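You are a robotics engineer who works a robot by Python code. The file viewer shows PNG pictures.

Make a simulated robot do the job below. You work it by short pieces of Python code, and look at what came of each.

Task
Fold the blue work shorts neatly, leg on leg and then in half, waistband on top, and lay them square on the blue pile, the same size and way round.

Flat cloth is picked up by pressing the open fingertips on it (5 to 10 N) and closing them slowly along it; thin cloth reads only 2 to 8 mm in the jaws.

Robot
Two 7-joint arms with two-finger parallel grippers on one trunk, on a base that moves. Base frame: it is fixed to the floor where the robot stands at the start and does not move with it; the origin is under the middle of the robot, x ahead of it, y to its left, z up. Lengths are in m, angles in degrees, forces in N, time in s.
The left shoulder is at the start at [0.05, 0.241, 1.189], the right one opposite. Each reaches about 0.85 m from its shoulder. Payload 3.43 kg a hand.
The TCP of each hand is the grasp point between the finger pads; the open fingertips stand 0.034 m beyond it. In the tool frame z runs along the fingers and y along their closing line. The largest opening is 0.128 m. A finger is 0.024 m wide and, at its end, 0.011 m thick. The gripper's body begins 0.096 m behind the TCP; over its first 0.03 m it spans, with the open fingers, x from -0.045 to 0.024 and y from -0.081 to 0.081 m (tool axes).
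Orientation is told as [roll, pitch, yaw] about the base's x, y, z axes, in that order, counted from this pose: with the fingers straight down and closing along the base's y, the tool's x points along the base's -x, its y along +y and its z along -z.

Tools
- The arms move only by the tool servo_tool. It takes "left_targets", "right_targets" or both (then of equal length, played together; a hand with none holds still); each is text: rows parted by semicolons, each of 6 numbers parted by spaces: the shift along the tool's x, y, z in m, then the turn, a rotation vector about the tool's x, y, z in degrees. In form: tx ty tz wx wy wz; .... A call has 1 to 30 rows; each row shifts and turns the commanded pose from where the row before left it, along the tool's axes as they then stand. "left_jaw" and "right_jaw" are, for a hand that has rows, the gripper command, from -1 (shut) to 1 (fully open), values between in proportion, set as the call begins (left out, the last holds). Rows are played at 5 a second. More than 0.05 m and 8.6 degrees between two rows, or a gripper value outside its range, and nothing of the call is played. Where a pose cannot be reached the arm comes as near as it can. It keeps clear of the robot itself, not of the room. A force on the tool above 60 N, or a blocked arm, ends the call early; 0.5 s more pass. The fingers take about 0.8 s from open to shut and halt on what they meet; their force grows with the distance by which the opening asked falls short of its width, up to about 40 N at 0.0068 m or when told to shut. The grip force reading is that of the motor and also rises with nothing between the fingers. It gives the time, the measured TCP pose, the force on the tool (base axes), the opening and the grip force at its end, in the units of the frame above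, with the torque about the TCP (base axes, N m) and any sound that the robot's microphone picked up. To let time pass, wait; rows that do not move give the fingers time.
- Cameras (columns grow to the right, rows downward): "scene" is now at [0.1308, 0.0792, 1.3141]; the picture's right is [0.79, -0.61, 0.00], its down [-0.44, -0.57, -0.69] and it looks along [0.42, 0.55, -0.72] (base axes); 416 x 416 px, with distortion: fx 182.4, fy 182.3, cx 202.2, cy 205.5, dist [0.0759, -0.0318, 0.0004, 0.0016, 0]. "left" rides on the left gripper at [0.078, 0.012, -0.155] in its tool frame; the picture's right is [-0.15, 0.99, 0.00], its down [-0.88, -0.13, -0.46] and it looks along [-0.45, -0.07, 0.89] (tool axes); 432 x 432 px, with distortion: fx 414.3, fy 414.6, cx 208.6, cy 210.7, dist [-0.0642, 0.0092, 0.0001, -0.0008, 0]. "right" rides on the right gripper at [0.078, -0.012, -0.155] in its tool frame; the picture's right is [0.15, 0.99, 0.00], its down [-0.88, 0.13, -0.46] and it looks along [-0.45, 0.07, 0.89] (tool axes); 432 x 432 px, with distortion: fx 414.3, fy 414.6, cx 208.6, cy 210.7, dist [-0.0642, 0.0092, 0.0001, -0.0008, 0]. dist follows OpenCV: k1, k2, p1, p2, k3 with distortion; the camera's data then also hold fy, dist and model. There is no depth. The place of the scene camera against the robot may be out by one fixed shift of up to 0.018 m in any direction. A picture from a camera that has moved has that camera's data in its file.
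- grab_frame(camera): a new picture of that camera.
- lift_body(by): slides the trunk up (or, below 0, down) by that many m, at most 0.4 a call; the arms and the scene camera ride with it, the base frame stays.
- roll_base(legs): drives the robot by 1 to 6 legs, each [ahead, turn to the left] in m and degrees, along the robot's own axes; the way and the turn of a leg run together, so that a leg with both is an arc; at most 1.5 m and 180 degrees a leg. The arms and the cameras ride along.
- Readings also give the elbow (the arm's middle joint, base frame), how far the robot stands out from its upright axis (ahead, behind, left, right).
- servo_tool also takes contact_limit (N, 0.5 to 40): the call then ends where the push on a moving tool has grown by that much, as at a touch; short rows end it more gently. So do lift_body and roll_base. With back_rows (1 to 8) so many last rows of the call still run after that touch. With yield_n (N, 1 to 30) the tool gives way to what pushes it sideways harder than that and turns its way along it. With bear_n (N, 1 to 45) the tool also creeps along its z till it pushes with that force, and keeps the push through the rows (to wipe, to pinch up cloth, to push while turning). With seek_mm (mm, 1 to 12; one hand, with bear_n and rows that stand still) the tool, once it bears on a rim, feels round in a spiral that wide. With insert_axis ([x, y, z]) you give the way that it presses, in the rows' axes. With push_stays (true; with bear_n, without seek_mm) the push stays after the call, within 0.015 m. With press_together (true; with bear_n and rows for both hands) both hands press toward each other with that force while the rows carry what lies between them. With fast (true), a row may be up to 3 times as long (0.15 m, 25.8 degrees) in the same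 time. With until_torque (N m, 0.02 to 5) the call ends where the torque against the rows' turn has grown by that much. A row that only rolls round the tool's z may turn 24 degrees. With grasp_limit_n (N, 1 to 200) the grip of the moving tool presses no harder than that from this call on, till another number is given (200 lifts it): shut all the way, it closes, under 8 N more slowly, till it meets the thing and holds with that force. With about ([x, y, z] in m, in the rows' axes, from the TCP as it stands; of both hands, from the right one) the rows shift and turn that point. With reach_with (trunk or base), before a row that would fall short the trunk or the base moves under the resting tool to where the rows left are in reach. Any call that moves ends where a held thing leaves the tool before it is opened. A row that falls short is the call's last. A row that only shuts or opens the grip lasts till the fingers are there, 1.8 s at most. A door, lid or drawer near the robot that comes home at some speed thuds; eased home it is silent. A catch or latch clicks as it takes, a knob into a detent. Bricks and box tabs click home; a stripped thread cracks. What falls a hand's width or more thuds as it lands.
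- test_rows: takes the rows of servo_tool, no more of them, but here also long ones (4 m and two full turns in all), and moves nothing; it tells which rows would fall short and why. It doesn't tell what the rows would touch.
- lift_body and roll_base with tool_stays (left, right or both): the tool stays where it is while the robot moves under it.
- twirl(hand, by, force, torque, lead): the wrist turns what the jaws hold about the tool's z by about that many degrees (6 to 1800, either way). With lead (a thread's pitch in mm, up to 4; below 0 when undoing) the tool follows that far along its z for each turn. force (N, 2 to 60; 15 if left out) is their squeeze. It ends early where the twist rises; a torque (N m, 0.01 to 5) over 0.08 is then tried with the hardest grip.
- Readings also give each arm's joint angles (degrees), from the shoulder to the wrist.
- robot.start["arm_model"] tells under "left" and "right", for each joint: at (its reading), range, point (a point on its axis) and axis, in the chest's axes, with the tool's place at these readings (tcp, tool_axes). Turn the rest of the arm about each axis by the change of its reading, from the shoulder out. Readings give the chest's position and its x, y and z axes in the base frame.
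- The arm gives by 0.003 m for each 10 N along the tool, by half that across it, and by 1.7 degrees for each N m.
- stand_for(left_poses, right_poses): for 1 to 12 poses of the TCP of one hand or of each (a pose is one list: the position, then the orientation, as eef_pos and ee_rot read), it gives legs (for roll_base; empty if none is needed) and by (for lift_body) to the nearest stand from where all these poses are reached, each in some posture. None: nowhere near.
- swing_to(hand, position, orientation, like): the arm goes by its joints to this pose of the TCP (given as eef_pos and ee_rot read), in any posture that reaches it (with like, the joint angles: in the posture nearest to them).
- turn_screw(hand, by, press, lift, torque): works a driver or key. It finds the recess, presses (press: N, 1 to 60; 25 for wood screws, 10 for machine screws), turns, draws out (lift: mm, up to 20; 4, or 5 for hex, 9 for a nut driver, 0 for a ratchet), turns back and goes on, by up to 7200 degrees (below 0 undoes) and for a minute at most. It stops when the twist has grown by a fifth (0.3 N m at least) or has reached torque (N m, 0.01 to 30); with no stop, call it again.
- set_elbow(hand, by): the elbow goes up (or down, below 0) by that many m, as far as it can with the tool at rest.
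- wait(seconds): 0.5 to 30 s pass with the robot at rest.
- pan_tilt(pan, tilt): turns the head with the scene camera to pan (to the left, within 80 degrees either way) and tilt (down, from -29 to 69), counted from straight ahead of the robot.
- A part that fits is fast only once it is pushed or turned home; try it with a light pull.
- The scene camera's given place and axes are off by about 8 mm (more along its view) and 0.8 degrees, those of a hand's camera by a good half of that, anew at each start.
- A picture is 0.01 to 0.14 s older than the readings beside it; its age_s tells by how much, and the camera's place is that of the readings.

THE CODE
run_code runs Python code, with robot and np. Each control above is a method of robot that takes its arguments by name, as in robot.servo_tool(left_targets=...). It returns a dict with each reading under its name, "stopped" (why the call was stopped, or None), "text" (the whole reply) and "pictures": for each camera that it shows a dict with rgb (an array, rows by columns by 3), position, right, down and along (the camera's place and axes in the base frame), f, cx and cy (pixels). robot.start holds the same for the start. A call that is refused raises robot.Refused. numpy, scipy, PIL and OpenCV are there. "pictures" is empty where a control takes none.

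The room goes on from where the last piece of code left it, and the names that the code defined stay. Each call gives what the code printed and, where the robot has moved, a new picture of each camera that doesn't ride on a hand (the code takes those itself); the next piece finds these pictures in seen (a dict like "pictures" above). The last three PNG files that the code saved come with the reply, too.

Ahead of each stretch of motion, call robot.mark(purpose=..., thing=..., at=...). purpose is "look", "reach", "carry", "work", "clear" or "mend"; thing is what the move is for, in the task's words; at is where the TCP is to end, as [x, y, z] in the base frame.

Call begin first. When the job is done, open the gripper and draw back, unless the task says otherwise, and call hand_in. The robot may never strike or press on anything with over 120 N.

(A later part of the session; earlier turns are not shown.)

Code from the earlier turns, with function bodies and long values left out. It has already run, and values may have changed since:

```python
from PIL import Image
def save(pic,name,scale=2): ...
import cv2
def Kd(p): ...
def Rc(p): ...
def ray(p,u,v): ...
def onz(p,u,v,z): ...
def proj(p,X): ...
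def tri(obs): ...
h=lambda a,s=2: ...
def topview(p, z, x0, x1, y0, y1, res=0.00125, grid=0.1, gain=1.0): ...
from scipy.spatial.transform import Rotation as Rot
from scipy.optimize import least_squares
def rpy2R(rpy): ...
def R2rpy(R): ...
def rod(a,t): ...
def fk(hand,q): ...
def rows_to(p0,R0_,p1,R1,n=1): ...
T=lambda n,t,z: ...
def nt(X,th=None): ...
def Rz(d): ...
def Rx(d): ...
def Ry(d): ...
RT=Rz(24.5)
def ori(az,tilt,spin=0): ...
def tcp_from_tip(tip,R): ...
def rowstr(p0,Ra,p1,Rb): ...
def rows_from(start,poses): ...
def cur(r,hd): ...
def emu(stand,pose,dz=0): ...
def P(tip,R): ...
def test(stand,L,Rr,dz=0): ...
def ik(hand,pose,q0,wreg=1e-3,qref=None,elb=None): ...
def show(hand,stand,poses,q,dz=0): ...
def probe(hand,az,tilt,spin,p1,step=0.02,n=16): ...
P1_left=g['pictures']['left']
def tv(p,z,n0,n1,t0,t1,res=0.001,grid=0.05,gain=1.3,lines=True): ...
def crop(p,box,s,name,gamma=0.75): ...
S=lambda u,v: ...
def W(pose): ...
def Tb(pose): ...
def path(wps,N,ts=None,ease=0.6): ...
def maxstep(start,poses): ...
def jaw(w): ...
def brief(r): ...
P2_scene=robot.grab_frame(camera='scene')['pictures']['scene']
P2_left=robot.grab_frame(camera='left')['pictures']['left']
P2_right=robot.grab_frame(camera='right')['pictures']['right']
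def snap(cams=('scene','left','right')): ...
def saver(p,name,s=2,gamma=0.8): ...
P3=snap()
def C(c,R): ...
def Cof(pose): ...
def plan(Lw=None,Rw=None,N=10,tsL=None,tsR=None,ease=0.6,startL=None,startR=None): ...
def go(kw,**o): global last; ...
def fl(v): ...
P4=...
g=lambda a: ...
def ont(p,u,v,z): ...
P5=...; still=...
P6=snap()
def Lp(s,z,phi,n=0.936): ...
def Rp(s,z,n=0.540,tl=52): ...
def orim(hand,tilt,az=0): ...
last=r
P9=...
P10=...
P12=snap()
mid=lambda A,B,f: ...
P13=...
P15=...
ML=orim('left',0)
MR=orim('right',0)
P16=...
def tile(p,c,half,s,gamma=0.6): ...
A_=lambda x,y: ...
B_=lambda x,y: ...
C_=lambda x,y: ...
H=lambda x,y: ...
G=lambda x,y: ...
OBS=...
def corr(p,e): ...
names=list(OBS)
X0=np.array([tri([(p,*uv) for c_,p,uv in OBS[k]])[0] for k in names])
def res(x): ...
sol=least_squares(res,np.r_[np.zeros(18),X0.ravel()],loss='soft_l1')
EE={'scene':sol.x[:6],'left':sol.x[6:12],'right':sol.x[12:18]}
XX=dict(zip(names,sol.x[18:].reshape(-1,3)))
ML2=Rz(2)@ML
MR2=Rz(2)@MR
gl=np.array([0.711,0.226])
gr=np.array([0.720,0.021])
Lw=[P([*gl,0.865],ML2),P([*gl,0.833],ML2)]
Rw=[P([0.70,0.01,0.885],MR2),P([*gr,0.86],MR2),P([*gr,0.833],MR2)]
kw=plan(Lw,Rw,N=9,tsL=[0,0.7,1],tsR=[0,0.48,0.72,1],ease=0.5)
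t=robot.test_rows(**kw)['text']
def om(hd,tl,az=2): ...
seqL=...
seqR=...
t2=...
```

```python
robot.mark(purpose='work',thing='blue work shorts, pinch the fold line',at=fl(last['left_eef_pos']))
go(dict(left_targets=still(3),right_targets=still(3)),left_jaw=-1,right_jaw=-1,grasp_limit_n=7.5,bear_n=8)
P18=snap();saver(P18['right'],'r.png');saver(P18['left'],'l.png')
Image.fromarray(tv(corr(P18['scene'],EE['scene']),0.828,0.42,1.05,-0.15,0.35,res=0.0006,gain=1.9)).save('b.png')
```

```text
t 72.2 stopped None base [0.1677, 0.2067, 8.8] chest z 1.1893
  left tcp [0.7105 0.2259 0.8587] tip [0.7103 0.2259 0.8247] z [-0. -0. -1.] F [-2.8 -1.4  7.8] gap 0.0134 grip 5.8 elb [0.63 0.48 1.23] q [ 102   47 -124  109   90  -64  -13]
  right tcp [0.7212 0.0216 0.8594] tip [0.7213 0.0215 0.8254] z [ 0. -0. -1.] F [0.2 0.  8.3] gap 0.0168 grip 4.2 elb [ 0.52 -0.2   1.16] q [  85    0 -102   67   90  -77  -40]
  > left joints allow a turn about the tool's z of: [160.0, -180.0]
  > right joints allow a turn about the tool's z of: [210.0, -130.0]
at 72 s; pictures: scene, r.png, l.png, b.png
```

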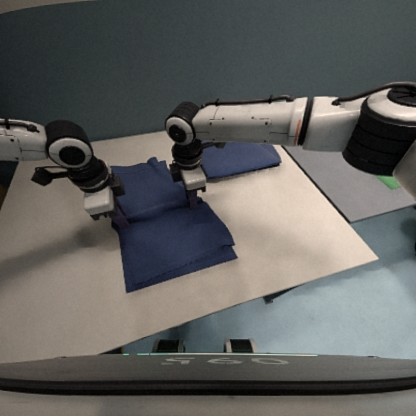

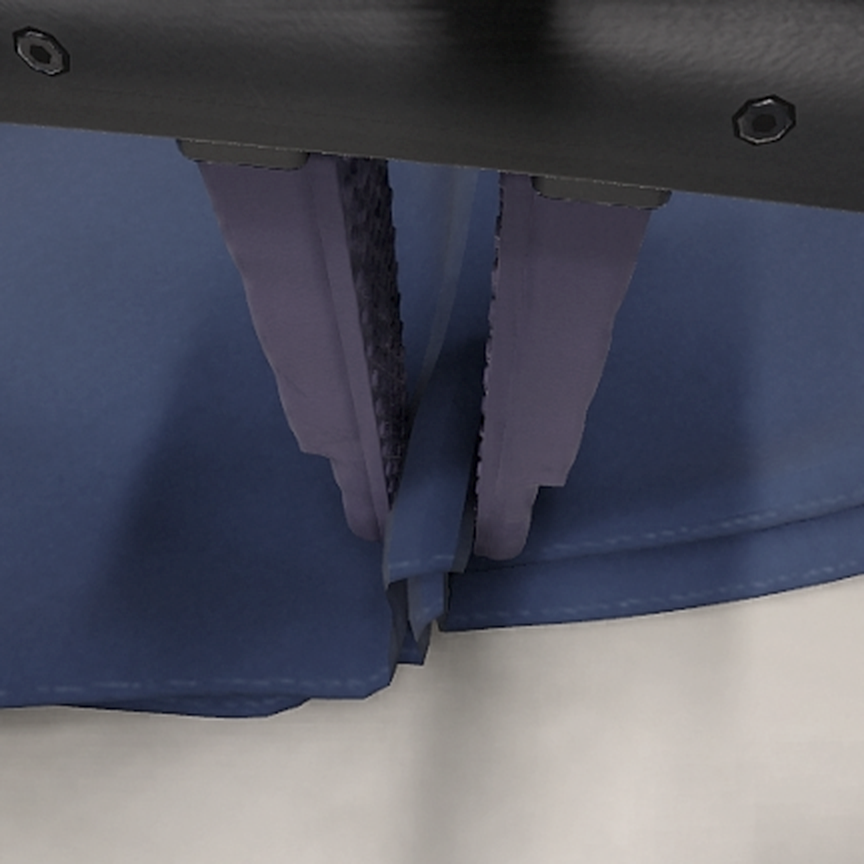

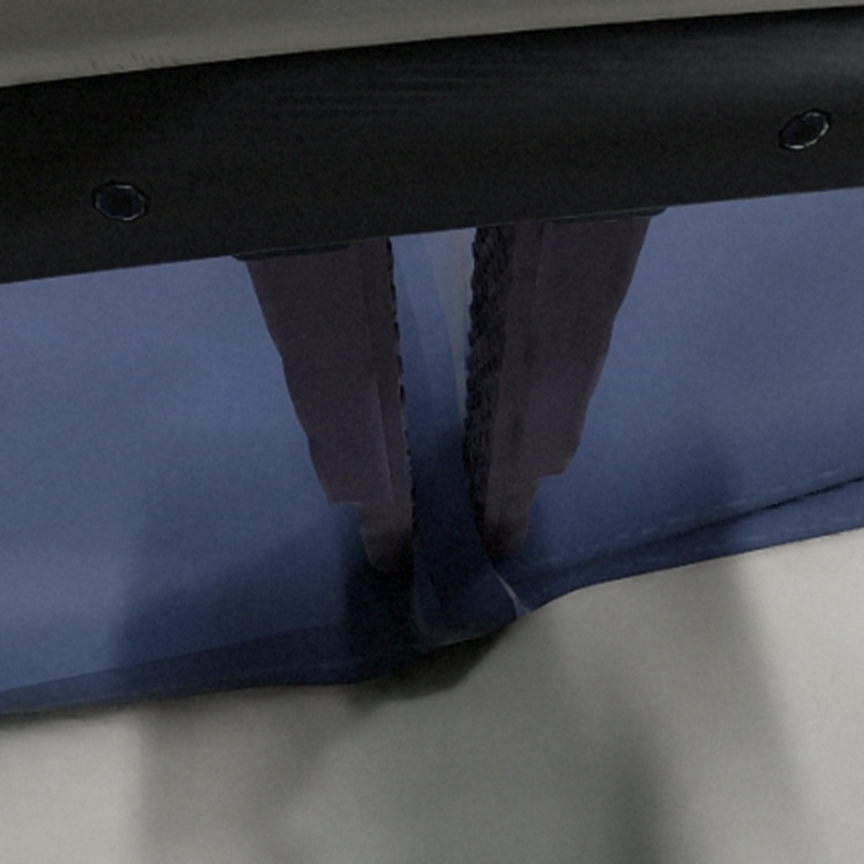

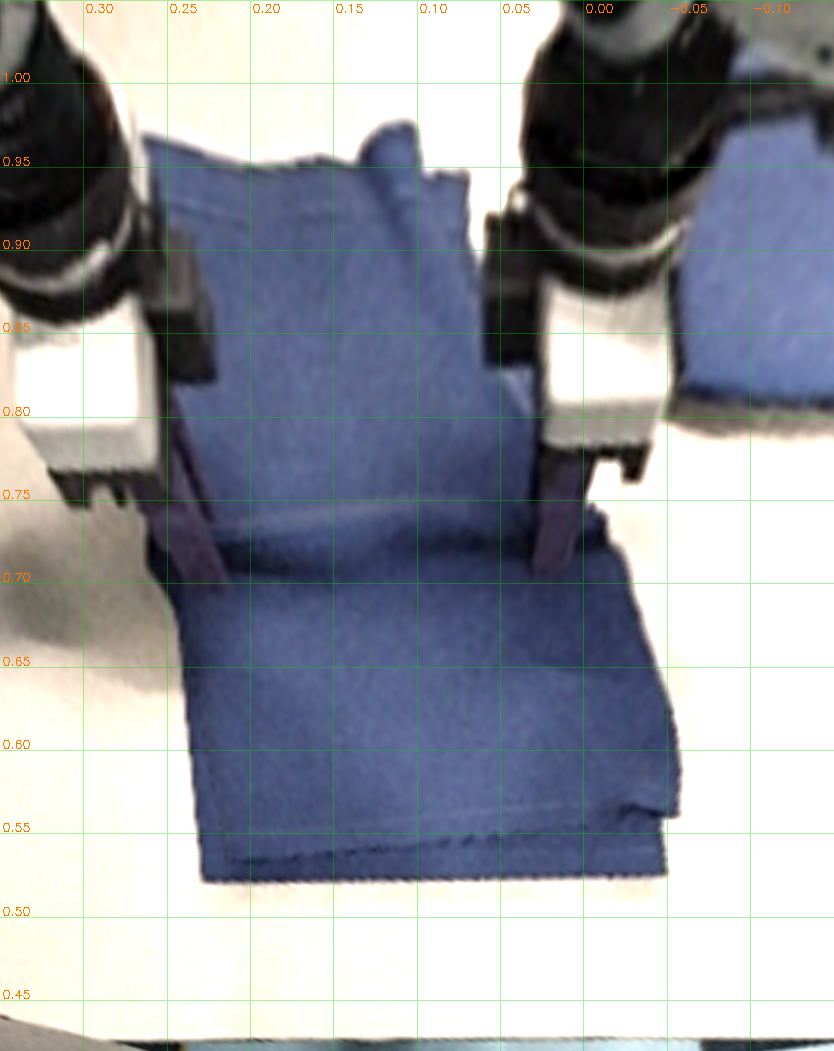

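```python
go(dict(left_targets=still(3),right_targets=still(3)),left_jaw=-1,right_jaw=-1,grasp_limit_n=30)
Lw=[P([0.711,0.226,0.87],om('left',3)),P([0.712,0.226,0.95],om('left',17)),P([0.715,0.222,1.03],om('left',33)),P([0.725,0.21,1.085],om('left',45))]
Rw=[P([0.72,0.0215,0.87],om('right',3)),P([0.721,0.0215,0.95],om('right',17)),P([0.724,0.0175,1.03],om('right',33)),P([0.734,0.0055,1.085],om('right',45))]
ts=[0,0.05,0.13,0.21,0.27]
kw=plan(Lw,Rw,N=16,tsL=ts,tsR=ts,ease=0.5)
t=robot.test_rows(**kw)['text'];print(t)
if t.startswith('every') and min(last['left_finger_gap'],last['right_finger_gap'])>0.006:
    robot.mark(purpose='work',thing='blue work shorts, fold in half',at=fl(W(Lw[-1])[0]))
    go(kw)
    P19=snap();save(P19['scene'],'s.png');saver(P19['right'],'r.png');saver(P19['left'],'l.png')
```

```text
t 73.8 stopped None base [0.1677, 0.2067, 8.8] chest z 1.1893
  left tcp [0.7105 0.2255 0.8588] tip [0.7105 0.2255 0.8248] z [ 0.  0. -1.] F [-1.7 -1.2  8.9] gap 0.0082 grip 28.4 elb [0.63 0.48 1.23] q [ 102   47 -124  109   90  -64  -12]
  right tcp [0.7216 0.0216 0.8595] tip [0.722  0.0215 0.8255] z [ 0.01 -0.   -1.  ] F [ 1. -0.  7.] gap 0.012 grip 29.4 elb [ 0.52 -0.2   1.16] q [  85    0 -102   68   90  -77  -40]
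  > left joints allow a turn about the tool's z of: [160.0, -180.0]
  > right joints allow a turn about the tool's z of: [210.0, -130.0]
every row is in reach
t 77.5 stopped None base [0.1677, 0.2067, 8.8] chest z 1.1897
  left tcp [0.7023 0.2093 1.1057] tip [0.7261 0.2101 1.0814] z [ 0.7   0.02 -0.71] F [ 0.3  0.1 -1.9] gap 0.0077 grip 26.8 elb [0.57 0.49 1.34] q [ 134   47 -113  141   74  -88   19]
  right tcp [0.712  0.0044 1.1038] tip [0.7358 0.0052 1.0795] z [ 0.7   0.02 -0.71] F [ 1.1  0.  -2. ] gap 0.0108 grip 25.4 elb [ 0.47 -0.29  1.29] q [110  20 -94 116  64 -77  -7]
  > left joints allow a turn about the tool's z of: [190.0, -160.0]
  > right joints allow a turn about the tool's z of: [210.0, -170.0]
at 79 s; pictures: scene, s.png, r.png, l.png
```

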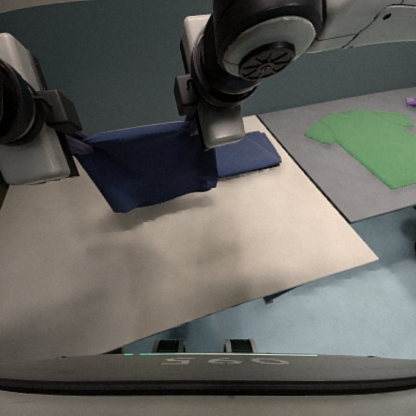

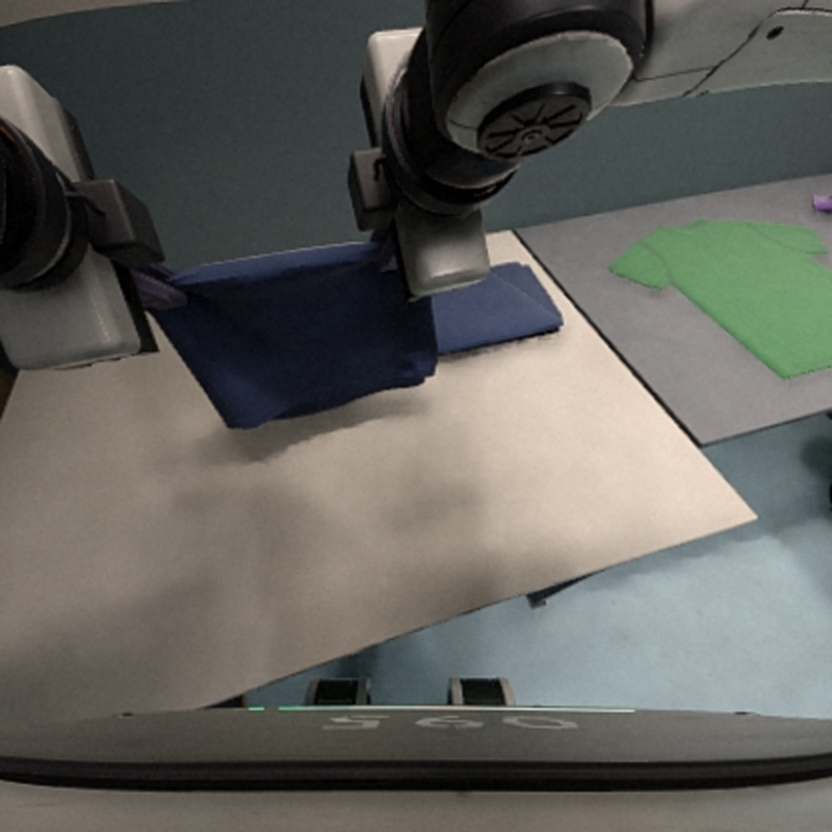

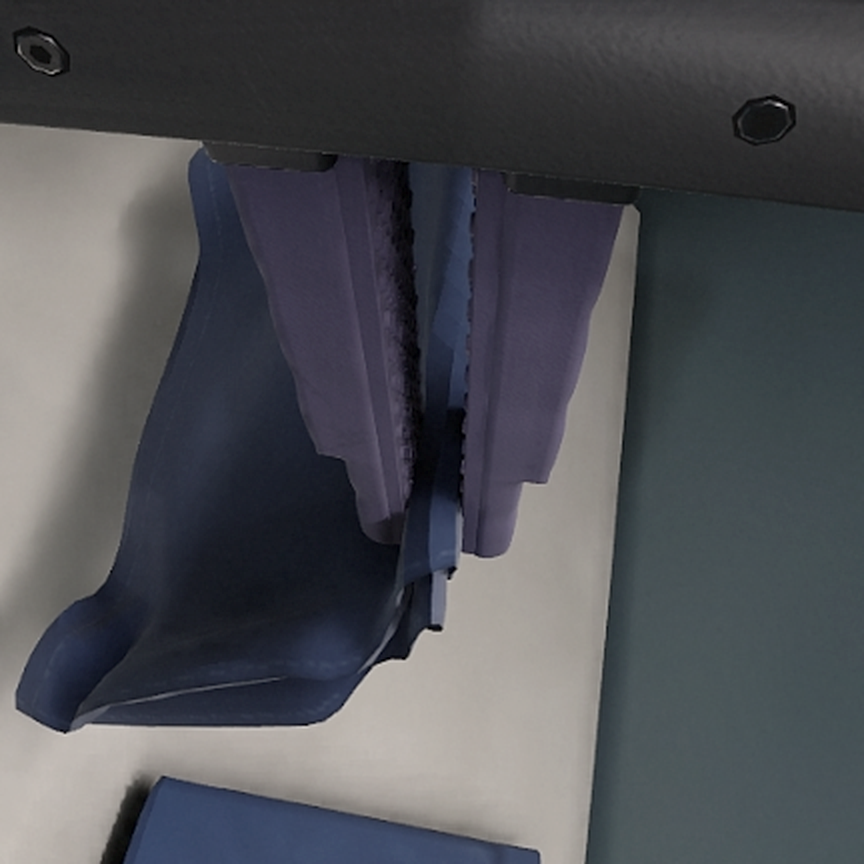

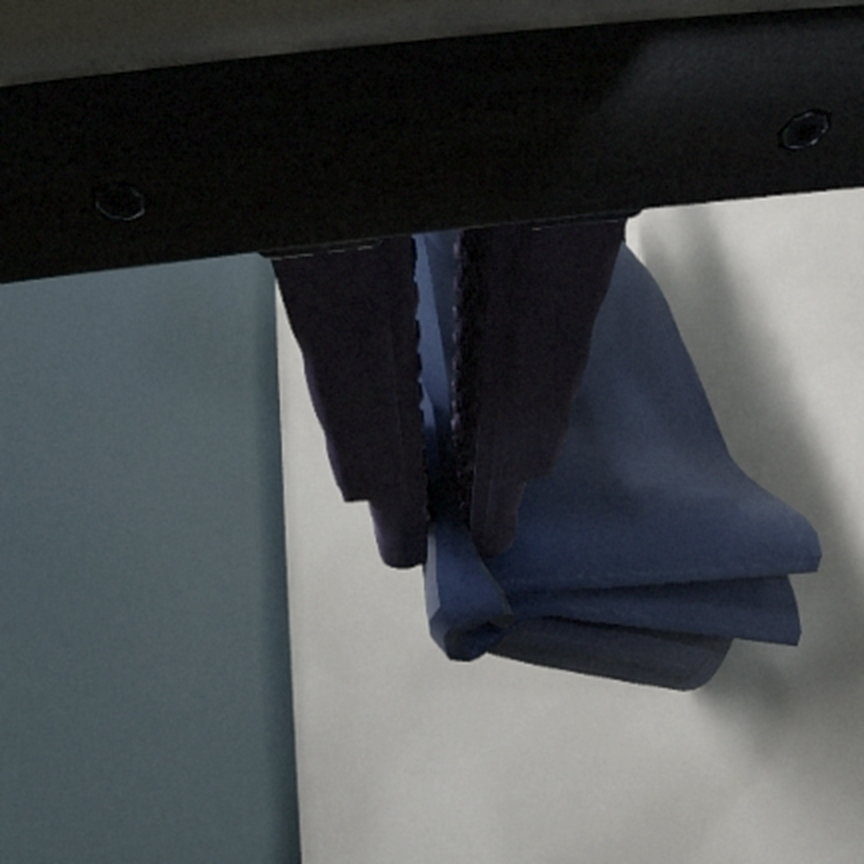

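```python
cs=lambda Pn,c:corr(Pn[c],EE[c])
Image.fromarray(tile(P19['scene'],(150,168),(85,55),6,0.5)).save('a.png')
# rays of the left camera cut with planes t=const
def ontp(p,uv,t):
    o,w=ray(p,*uv);o=RT.T@o;w=RT.T@w;return (o+w*(t-o[1])/w[1]).round(3)
def depth(p,uv,L,tip):
    o,w=ray(p,*uv);o=RT.T@o;w=RT.T@w
    s=np.linspace(0.2,0.6,400);X=o+np.outer(s,w);i=np.argmin(abs(np.linalg.norm((X-tip)[:,[0,2]],axis=1)-L));return X[i].round(3)
tl=np.array([0.7261,0.2101,1.0814]);tr=np.array([0.7358,0.0052,1.0795])
for nm,uv,L in [('top leg in',G(820,570),0.17),('low leg in',G(800,645),0.18),('waist crease',G(695,690),0.225)]:
    print(nm,depth(cs(P19,'left'),uv,L,tl))
for nm,uv,L in [('hem out',G(68,732),0.19),('hem out2',G(18,706),0.165)]:
    print(nm,depth(cs(P19,'right'),uv,L,tr))
for nm,obs in [('pile NL',[(cs(P19,'right'),*G(163,777)),(corr(P1_left,EE['left']),*H(606,133)),(cs(P12,'scene'),*A_(252,625))]),('pile WL',[(cs(P19,'right'),*G(540,851)),(cs(P12,'scene'),*A_(70,235)),(corr(P2_scene,EE['scene']),*B_(143,288)),(cs(P6,'scene'),*C_(52,62))])]:
    X,e=tri(obs);print(nm,nt(X).round(4),e)
```

```text
origin 65 113 scale 6
top leg in [0.696 0.211 0.914]
low leg in [0.715 0.233 0.902]
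waist crease [0.781 0.235 0.863]
hem out [ 0.736 -0.051  0.89 ]
hem out2 [ 0.707 -0.05   0.917]
pile NL [ 0.7973 -0.0554  0.8535] [0.0008, 0.0024, 0.0032]
pile WL [ 1.0669 -0.047   0.8431] [0.0023, 0.0008, 0.0019, 0.001]
at 79 s; pictures: a.png
```

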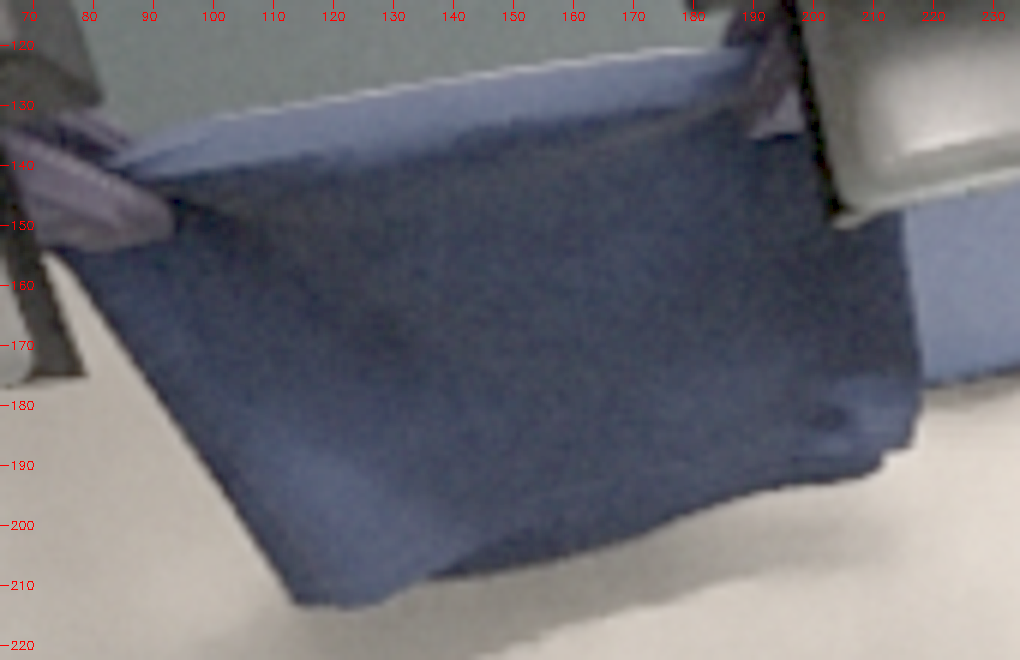

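```python
def pair(n,z,tl,azl=2,azr=2,dt=0.0,sep=0.207):
    t=-0.089+(n-0.837)*0.031+dt
    return P([n,t,z],om('left',tl,azl)),P([n+0.007,t-sep,z],om('right',tl,azr))
for n,tl,azl,azr in [(1.03,64,2,2),(1.04,66,0,0),(1.04,70,-2,-1),(1.045,70,-3,-2),(1.05,72,-4,-2),(1.05,70,-6,-4),(1.055,74,-6,-4)]:
    seq=[pair(0.84,1.1,54,0,0,0.17),pair(n-0.03,1.095,tl-3,azl,azr,0.02),pair(n,1.08,tl,azl,azr),pair(n,1.04,tl,azl,azr),pair(n-0.02,1.015,tl,azl,azr),pair(n-0.08,1.0,tl-4),pair(0.837,0.885,60)]
    print(n,tl,azl,azr,robot.test_rows(left_targets=rows_from(cur(last,'left'),[W(a) for a,b_ in seq]),right_targets=rows_from(cur(last,'right'),[W(b_) for a,b_ in seq]))['text'][:420])
```

```text
1.03 64 2 2 left hand would fall short: row 3, 4 (row 3: the arm would meet the robot's body; short by 0.006 m and 0.0 degrees; another posture of the arm reaches the last pose; with reach_with the robot looks for a place from which the rows are in reach)
1.04 66 0 0 left hand would fall short: row 4 (row 4: the arm would meet the robot's body; short by 0.01 m and 0.0 degrees; another posture of the arm reaches the last pose; with reach_with the robot looks for a place from which the rows are in reach)
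1.04 70 -2 -1 every row is in reach
1.045 70 -3 -2 every row is in reach
1.05 72 -4 -2 every row is in reach
1.05 70 -6 -4 every row is in reach
1.055 74 -6 -4 every row is in reach
at 81 s; pictures: scene
```

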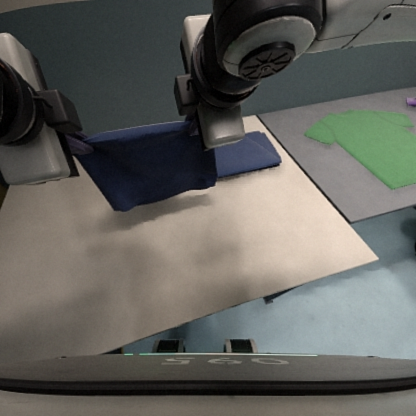

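```python
seq=[pair(0.80,1.1,52,1,1,0.19),pair(0.93,1.102,62,-1,-1,0.06),pair(1.015,1.094,68,-2,-2,0.008),pair(1.045,1.075,70,-3,-2)]
kw=plan([a for a,b_ in seq],[b_ for a,b_ in seq],N=22,tsL=[0,0.135,0.32,0.42,0.46],tsR=[0,0.135,0.32,0.42,0.46],ease=0.9)
t=robot.test_rows(**kw)['text'];print(t)
if t.startswith('every'):
    robot.mark(purpose='carry',thing='folded blue work shorts, onto the blue pile',at=fl(W(seq[-1][0])[0]))
    go(kw)
    P20=snap();save(P20['scene'],'s.png');saver(P20['right'],'r.png');saver(P20['left'],'l.png')
```

```text
every row is in reach
t 86.3 stopped None base [0.1677, 0.2067, 8.8] chest z 1.189
  left tcp [ 1.0141 -0.0807  1.0855] tip [ 1.0461 -0.0822  1.0739] z [ 0.94 -0.04 -0.34] F [-0.1 -1.2 -1.4] gap 0.0074 grip 31.8 elb [0.62 0.17 1.21] q [  97  -14 -121   32   48  -52   -1]
  right tcp [ 1.0184 -0.2886  1.085 ] tip [ 1.0503 -0.2898  1.0733] z [ 0.94 -0.03 -0.34] F [ 1.3  2.1 -0.1] gap 0.0106 grip 23.9 elb [ 0.5  -0.27  1.18] q [ 89  16 -96  34  79 -17 -74]
  > left joints allow a turn about the tool's z of: [170.0, -190.0]
  > right joints allow a turn about the tool's z of: [260.0, -100.0]
at 87 s; pictures: scene, s.png, r.png, l.png
```

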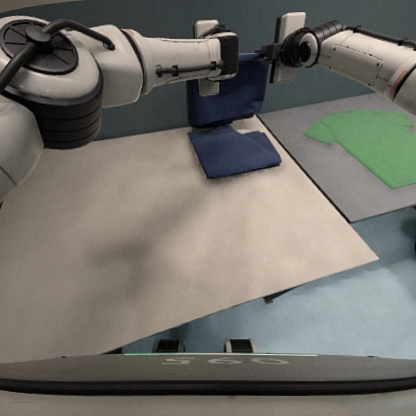

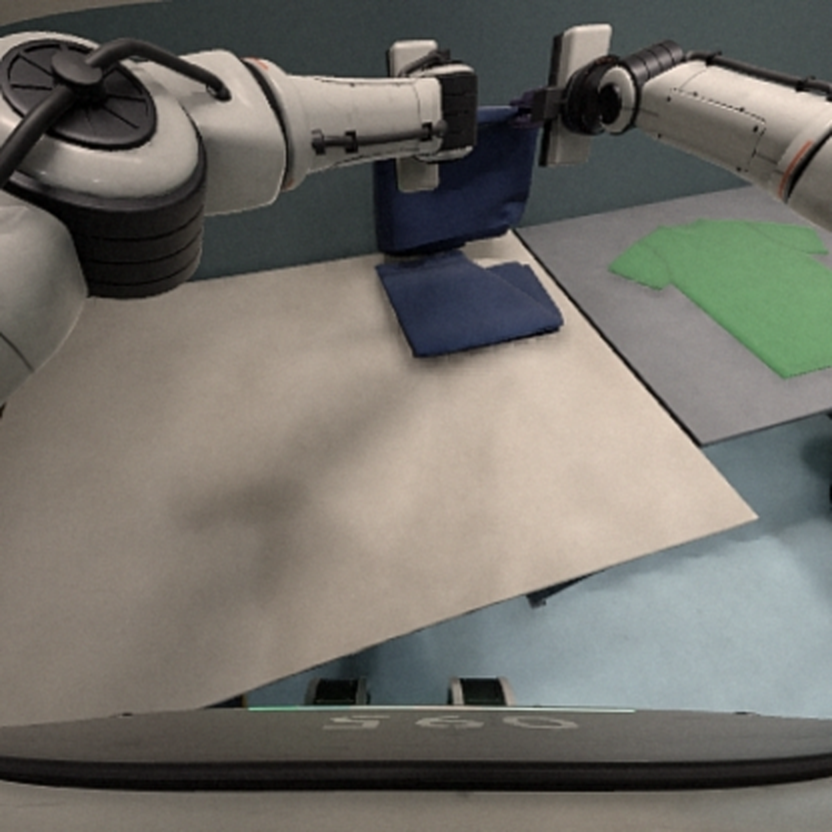

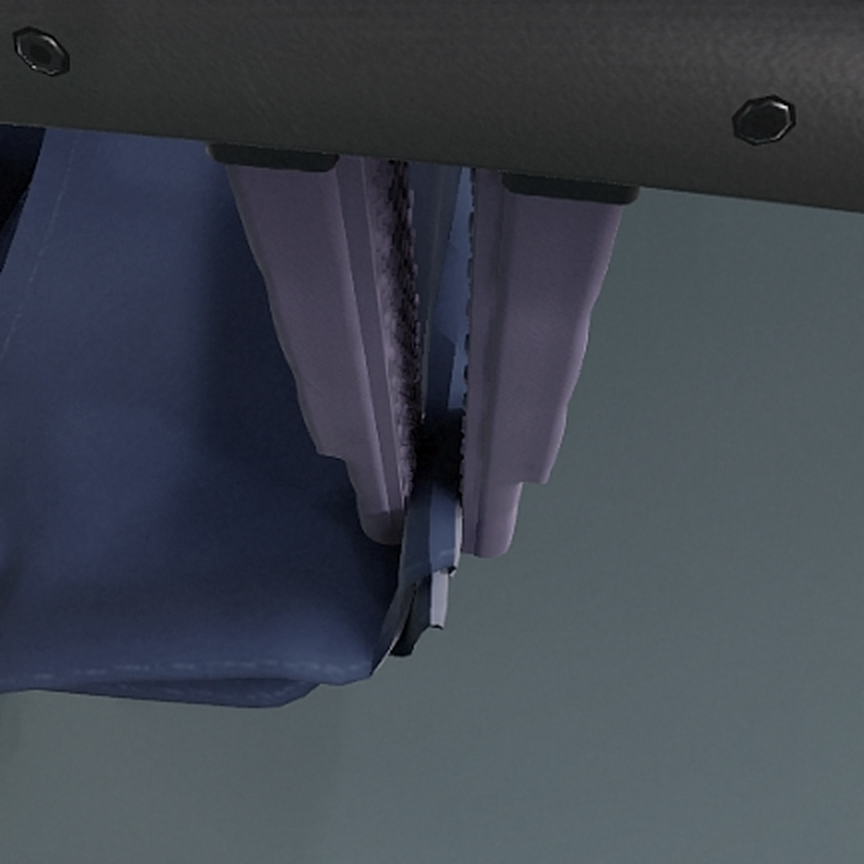

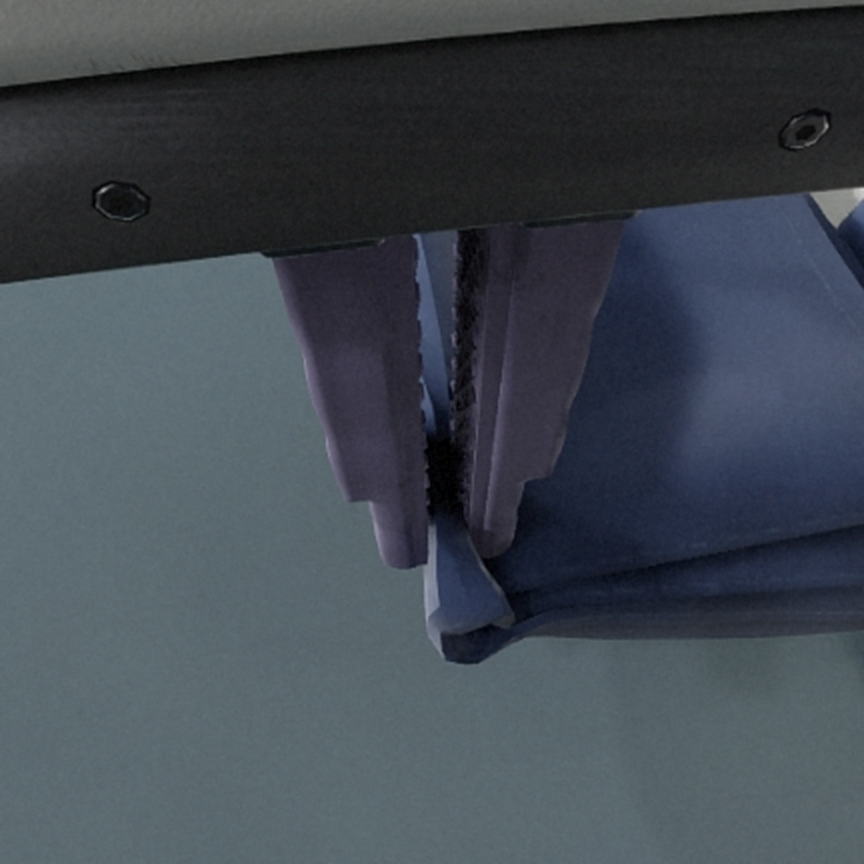

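```python
def mark_pts(a,p,pts,u0,v0,s,col=(0,255,0)):
    for X in pts:
        uv=proj(p,RT@np.array(X))[0];cv2.circle(a,(int((uv[0]-u0+.5)*s),int((uv[1]-v0+.5)*s)),2,col,-1)
    return a
sc=cs(P20,'scene')
a=tile(sc,(232,115),(58,70),7,0.5)
for n_,col in [(1.02,(255,0,0)),(1.06,(0,255,0)),(1.10,(255,255,0))]:
    mark_pts(a,sc,[[n_,t_,0.90] for t_ in(-0.05,-0.1,-0.2,-0.3,-0.36)],174,45,7,col)
Image.fromarray(a).save('a.png')
def side(p,t,n0=0.75,n1=1.18,z0=0.8,z1=1.12,res=0.0006,gain=1.8):
    ns=np.arange(n0,n1,res);zs=np.arange(z1,z0,-res);N_,Z=np.meshgrid(ns,zs)
    X=np.stack([N_.ravel(),np.full(N_.size,t),Z.ravel()],1)@RT.T
    uv=proj(p,X).astype(np.float32);im=cv2.remap(p['rgb'],uv[:,0].reshape(Z.shape),uv[:,1].reshape(Z.shape),cv2.INTER_CUBIC)
    im=np.clip(im*gain,0,255).astype(np.uint8).copy()
    for v in np.arange(np.ceil(n0/0.05)*0.05,n1,0.05):
        x=int((v-n0)/res);cv2.line(im,(x,0),(x,im.shape[0]),(0,140,0),1);cv2.putText(im,'%.2f'%v,(x+2,12),0,0.4,(255,120,0))
    for v in np.arange(np.ceil(z0/0.05)*0.05,z1,0.05):
        y=int((z1-v)/res);cv2.line(im,(0,y),(im.shape[1],y),(0,140,0),1);cv2.putText(im,'%.2f'%v,(2,y-2),0,0.4,(255,120,0))
    return im
print(nt(P20['left']['position']),nt(P20['right']['position']))
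tl=np.array([1.0461,-0.0822,1.0739])
for nm,uv,L in [('hem mid',G(808,195),0.17),('hem mid',G(863,295),0.17)]:
    print(nm,depth(cs(P20,'left'),uv,L,tl))
tr=np.array([1.0503,-0.2898,1.0733])
for nm,uv,L in [('hem',G(46,128),0.168),('hem',G(0,275),0.165)]:
    print(nm,depth(cs(P20,'right'),uv,L,tr))
```

```text
origin 174 45 scale 7
[0.87598367 0.00388532 1.1501    ] [ 0.87394615 -0.36157535  1.1492    ]
hem mid [ 1.032 -0.213  0.904]
hem mid [ 1.032 -0.162  0.904]
hem [ 1.022 -0.152  0.908]
hem [ 1.028 -0.215  0.91 ]
at 87 s; pictures: a.png
```

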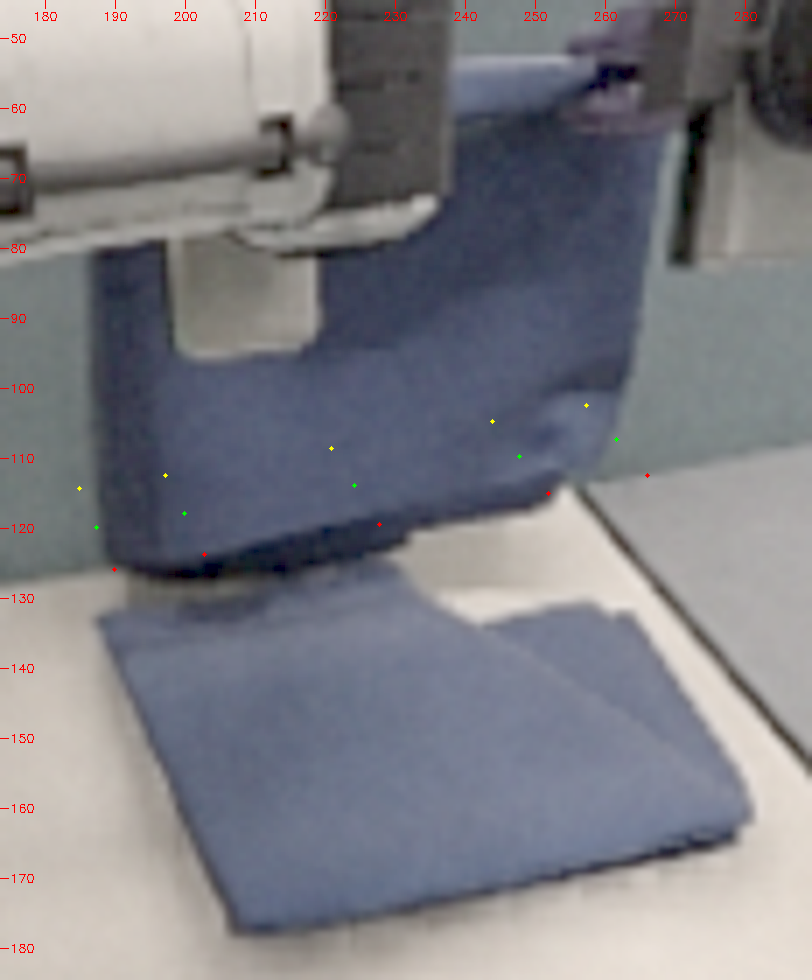

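```python
P21=snap()
print(np.abs(P21['left']['rgb'].astype(int)-P20['left']['rgb']).mean())
a=side(cs(P21,'left'),-0.052,n0=0.9,n1=1.18);b=side(cs(P21,'right'),-0.335,n0=0.9,n1=1.18)
c=side(cs(P19,'left'),0.24,n0=0.6,n1=0.88);d=side(cs(P19,'right'),-0.04,n0=0.6,n1=0.88)
Image.fromarray(np.vstack([np.hstack([a,b]),np.hstack([c,d])])).save('a.png')
```

```text
5.891450188614541
at 87 s; pictures: a.png
```

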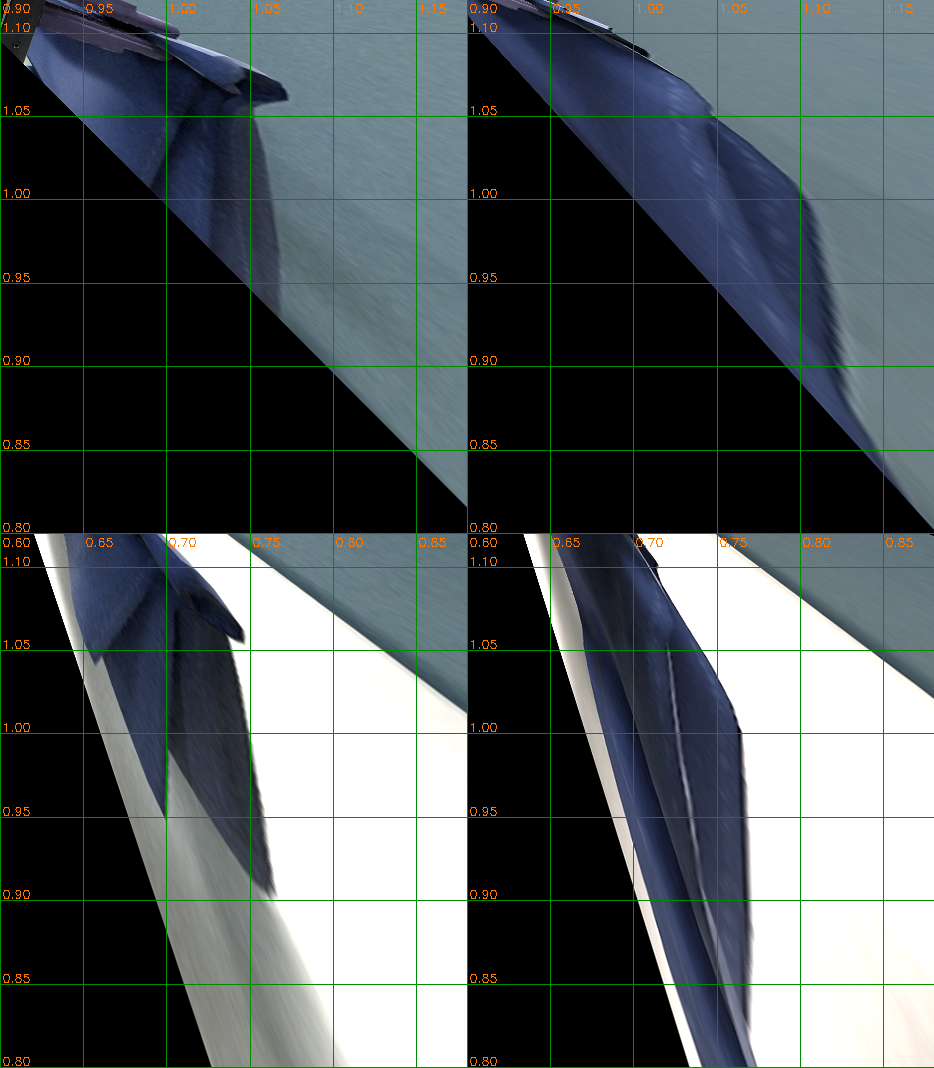

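```python
robot.mark(purpose='carry',thing='folded blue work shorts, onto the blue pile',at=fl(np.array(last['left_eef_pos'])+0.02*np.array([0.988,0.153,0])))
r=robot.roll_base(legs=[[0.02,0]]);last=r;brief(r);print(nt(list(r['robot x, y, heading'][:2])+[0]))
for n,tl_,azl,azr in [(1.075,70,-3,-2),(1.08,72,-5,-3),(1.085,74,-6,-4)]:
    seq=[pair(n,1.06,tl_,azl,azr),pair(n,1.035,tl_,azl,azr),pair(n-0.02,1.015,tl_,azl,azr),pair(n-0.08,1.0,tl_-6),pair(0.837,0.885,60)]
    print(n,tl_,robot.test_rows(left_targets=rows_from(cur(last,'left'),[W(a) for a,b_ in seq]),right_targets=rows_from(cur(last,'right'),[W(b_) for a,b_ in seq]))['text'][:300])
P22=snap()
def pileview(Pn,name='a.png'):
    sc=cs(Pn,'scene');a=tile(sc,(232,130),(62,66),7,0.5)
    mark_pts(a,sc,[nt(XX[k],np.radians(24.5)) for k in('pWL','pWR','pH1','pH2','pNR','pNL')],170,64,7,(255,0,0))
    Image.fromarray(a).save(name)
pileview(P22)
```

```text
t 88.4 stopped None base [0.1867, 0.2106, 8.8] chest z 1.1889
  left tcp [ 1.0338 -0.0862  1.0854] tip [ 1.0658 -0.0877  1.0738] z [ 0.94 -0.05 -0.34] F [-0.1 -1.8 -2.2] gap 0.0074 grip 31.5 elb [0.63 0.16 1.21] q [  97  -14 -121   32   48  -52   -1]
  right tcp [ 1.0377 -0.2945  1.085 ] tip [ 1.0696 -0.2957  1.0733] z [ 0.94 -0.03 -0.34] F [ 1.8  3.2 -0.5] gap 0.0106 grip 24.5 elb [ 0.52 -0.28  1.18] q [ 90  16 -95  34  79 -17 -74]
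[0.25722417 0.11421462 0.        ]
1.075 70 every row is in reach
1.08 72 every row is in reach
1.085 74 every row is in reach
origin 170 64 scale 7
at 91 s; pictures: scene, a.png
```

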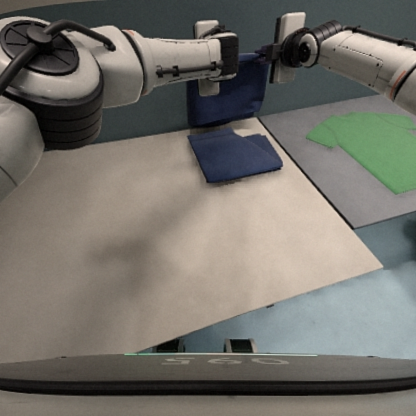

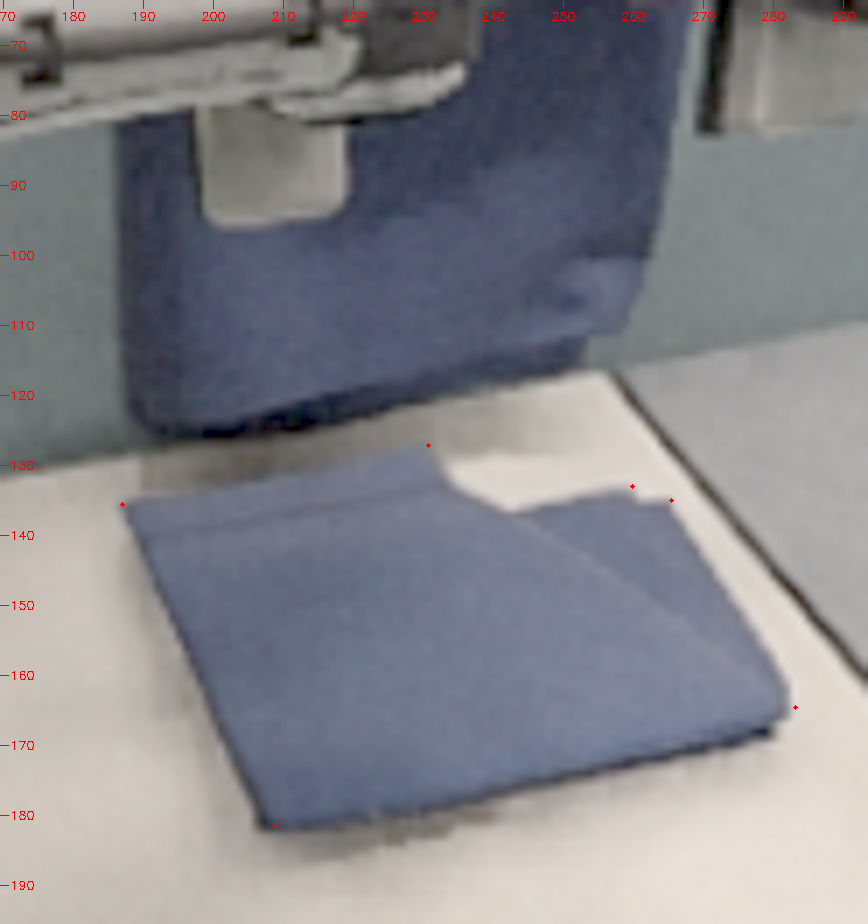

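```python
seq=[pair(1.081,1.05,72,-5,-3),pair(1.079,1.028,72,-5,-3),pair(1.056,1.014,70,-3,-2),pair(1.02,1.005,66,0,0),pair(0.988,0.993,62,2,2)]
ts=[0,0.03,0.055,0.085,0.122,0.156]
kw=plan([a for a,b_ in seq],[b_ for a,b_ in seq],N=15,tsL=ts,tsR=ts,ease=0.4)
t=robot.test_rows(**kw)['text'];print(t)
if t.startswith('every'):
    robot.mark(purpose='carry',thing='folded blue work shorts, onto the blue pile',at=fl(W(seq[-1][0])[0]))
    go(kw)
    P23=snap();pileview(P23);saver(P23['right'],'r.png');saver(P23['left'],'l.png')
```

```text
every row is in reach
t 95.8 stopped None base [0.1868, 0.2106, 8.8] chest z 1.1873
  left tcp [ 0.9579 -0.0855  1.0091] tip [ 0.9879 -0.0845  0.9932] z [ 0.88  0.03 -0.47] F [ 1.  -0.1 -0.6] gap 0.0074 grip 31.5 elb [0.64 0.18 1.2 ] q [  95  -11 -117   50   46  -68    9]
  right tcp [ 0.9639 -0.2919  1.0094] tip [ 0.994  -0.291   0.9935] z [ 0.88  0.03 -0.47] F [ 1.4  1.2 -0.7] gap 0.0106 grip 24.5 elb [ 0.47 -0.35  1.18] q [  89   32 -103   62   62  -20  -53]
  > left joints allow a turn about the tool's z of: [180.0, -190.0]
  > right joints allow a turn about the tool's z of: [300.0, -230.0]
origin 170 64 scale 7
at 96 s; pictures: scene, a.png, r.png, l.png
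```

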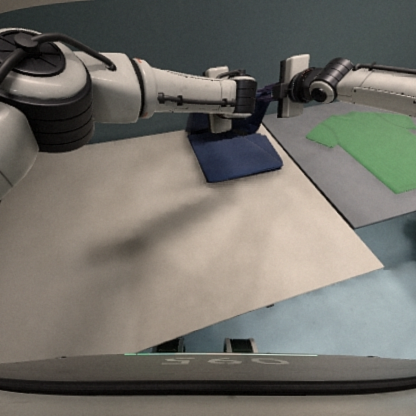

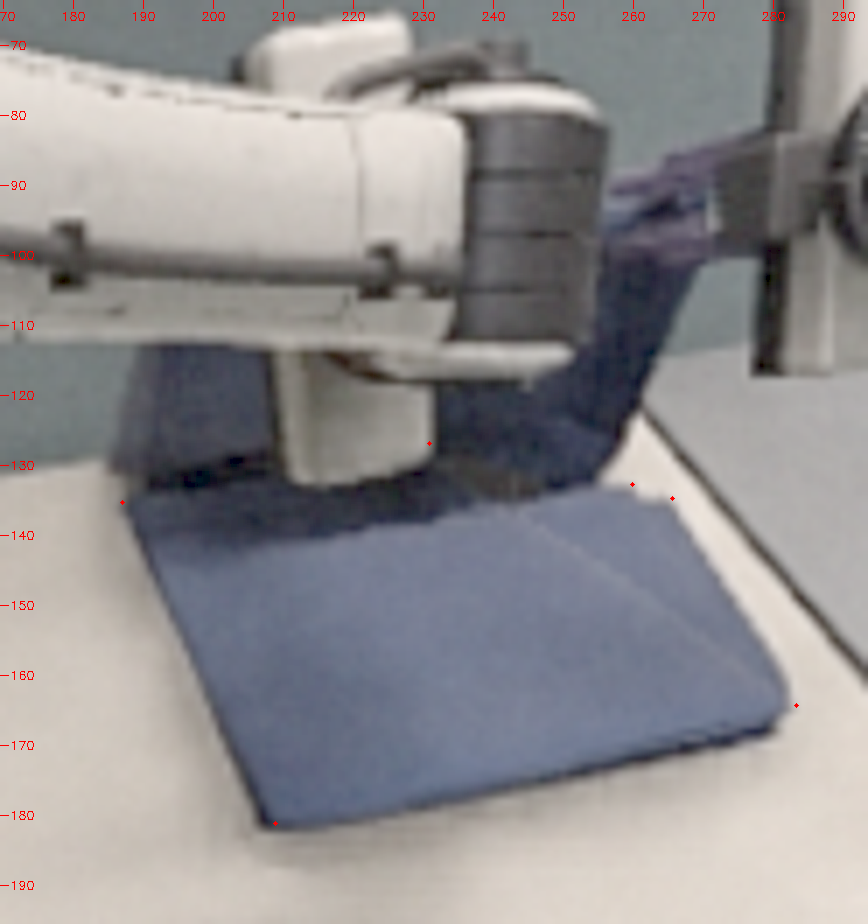

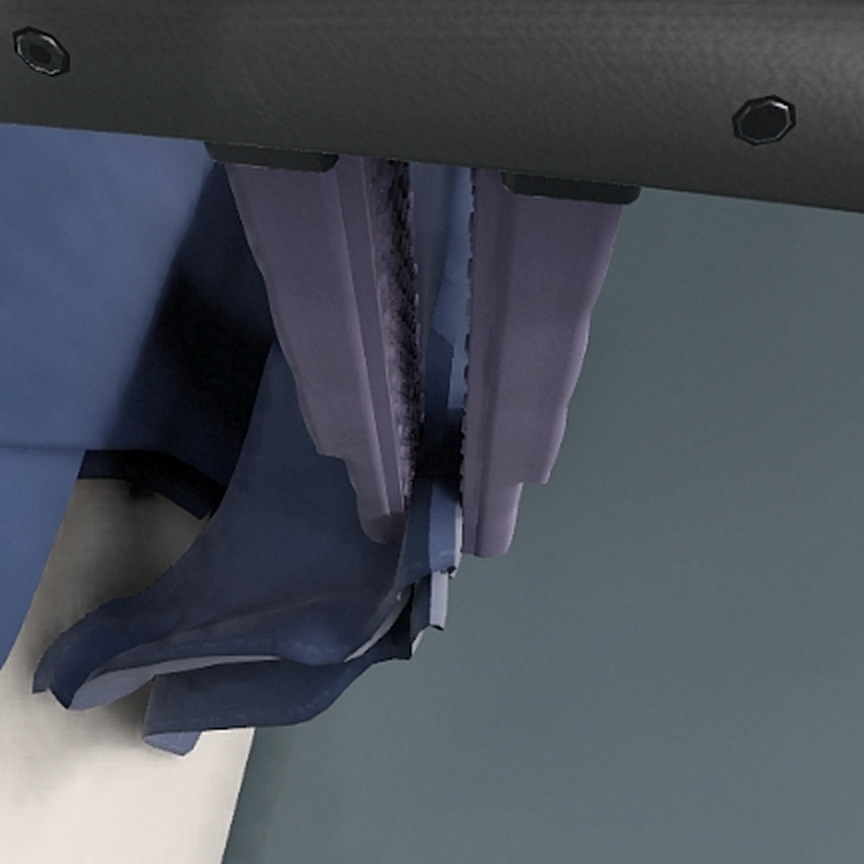

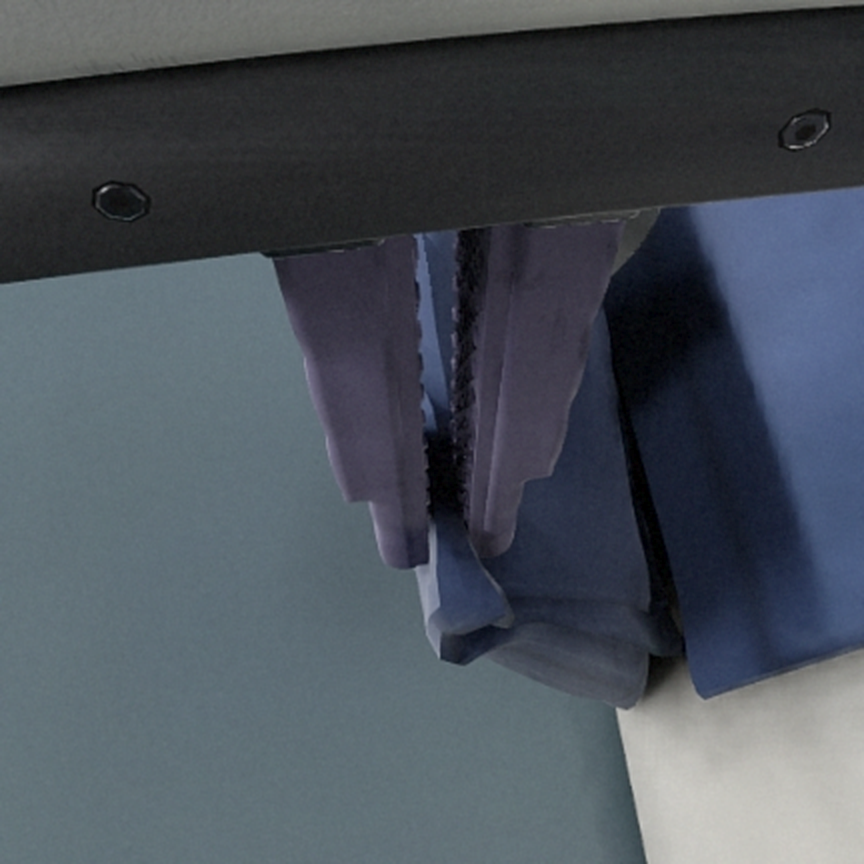

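```python
def zoomr(p,box,s,name,gamma=0.5):
    im=Image.fromarray(p['rgb']).rotate(180).crop([b_//2 for b_ in box]);im=im.resize((im.width*s,im.height*s),Image.BICUBIC).point(lambda v:min(255,int(255*(v/255)**gamma)));im.save(name)
zoomr(P23['left'],(400,200,864,780),3,'l.png');zoomr(P23['right'],(0,200,480,800),3,'r.png')
pl_=cs(P23,'left');pr_=cs(P23,'right')
for nm,p,uv in [('waist crease',pl_,G(630,707)),('leg corner',pl_,G(680,652)),('leg edge',pl_,G(648,560)),('leg edge',pl_,G(608,330)),('pile WL',pl_,G(706,697)),('outer leg corner',pr_,G(36,690)),('outer leg corner2',pr_,G(75,708)),('inner leg corner',pr_,G(182,755)),('edge',pr_,G(225,500)),('edge',pr_,G(272,345))]:
    print(nm,[fl(ont(p,*uv,z)[:2]) for z in(0.822,0.845,0.87)])
```

```text
waist crease [[1.1296, -0.0542], [1.1034, -0.0509], [1.075, -0.0472]]
leg corner [[1.0904, -0.0705], [1.0676, -0.0658], [1.0428, -0.0606]]
leg edge [[1.0966, -0.1144], [1.0732, -0.1059], [1.0479, -0.0966]]
leg edge [[1.0861, -0.2335], [1.0637, -0.2148], [1.0393, -0.1944]]
pile WL [[1.0818, -0.0497], [1.0597, -0.0467], [1.0358, -0.0435]]
outer leg corner [[1.0265, -0.3365], [1.0103, -0.3396], [0.9928, -0.343]]
outer leg corner2 [[1.0447, -0.338], [1.027, -0.341], [1.0078, -0.3442]]
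inner leg corner [[1.1035, -0.3422], [1.0808, -0.3448], [1.056, -0.3476]]
edge [[1.0841, -0.2338], [1.063, -0.2457], [1.0401, -0.2587]]
edge [[1.0822, -0.148], [1.0613, -0.1673], [1.0386, -0.1883]]
at 96 s; pictures: l.png, r.png
```

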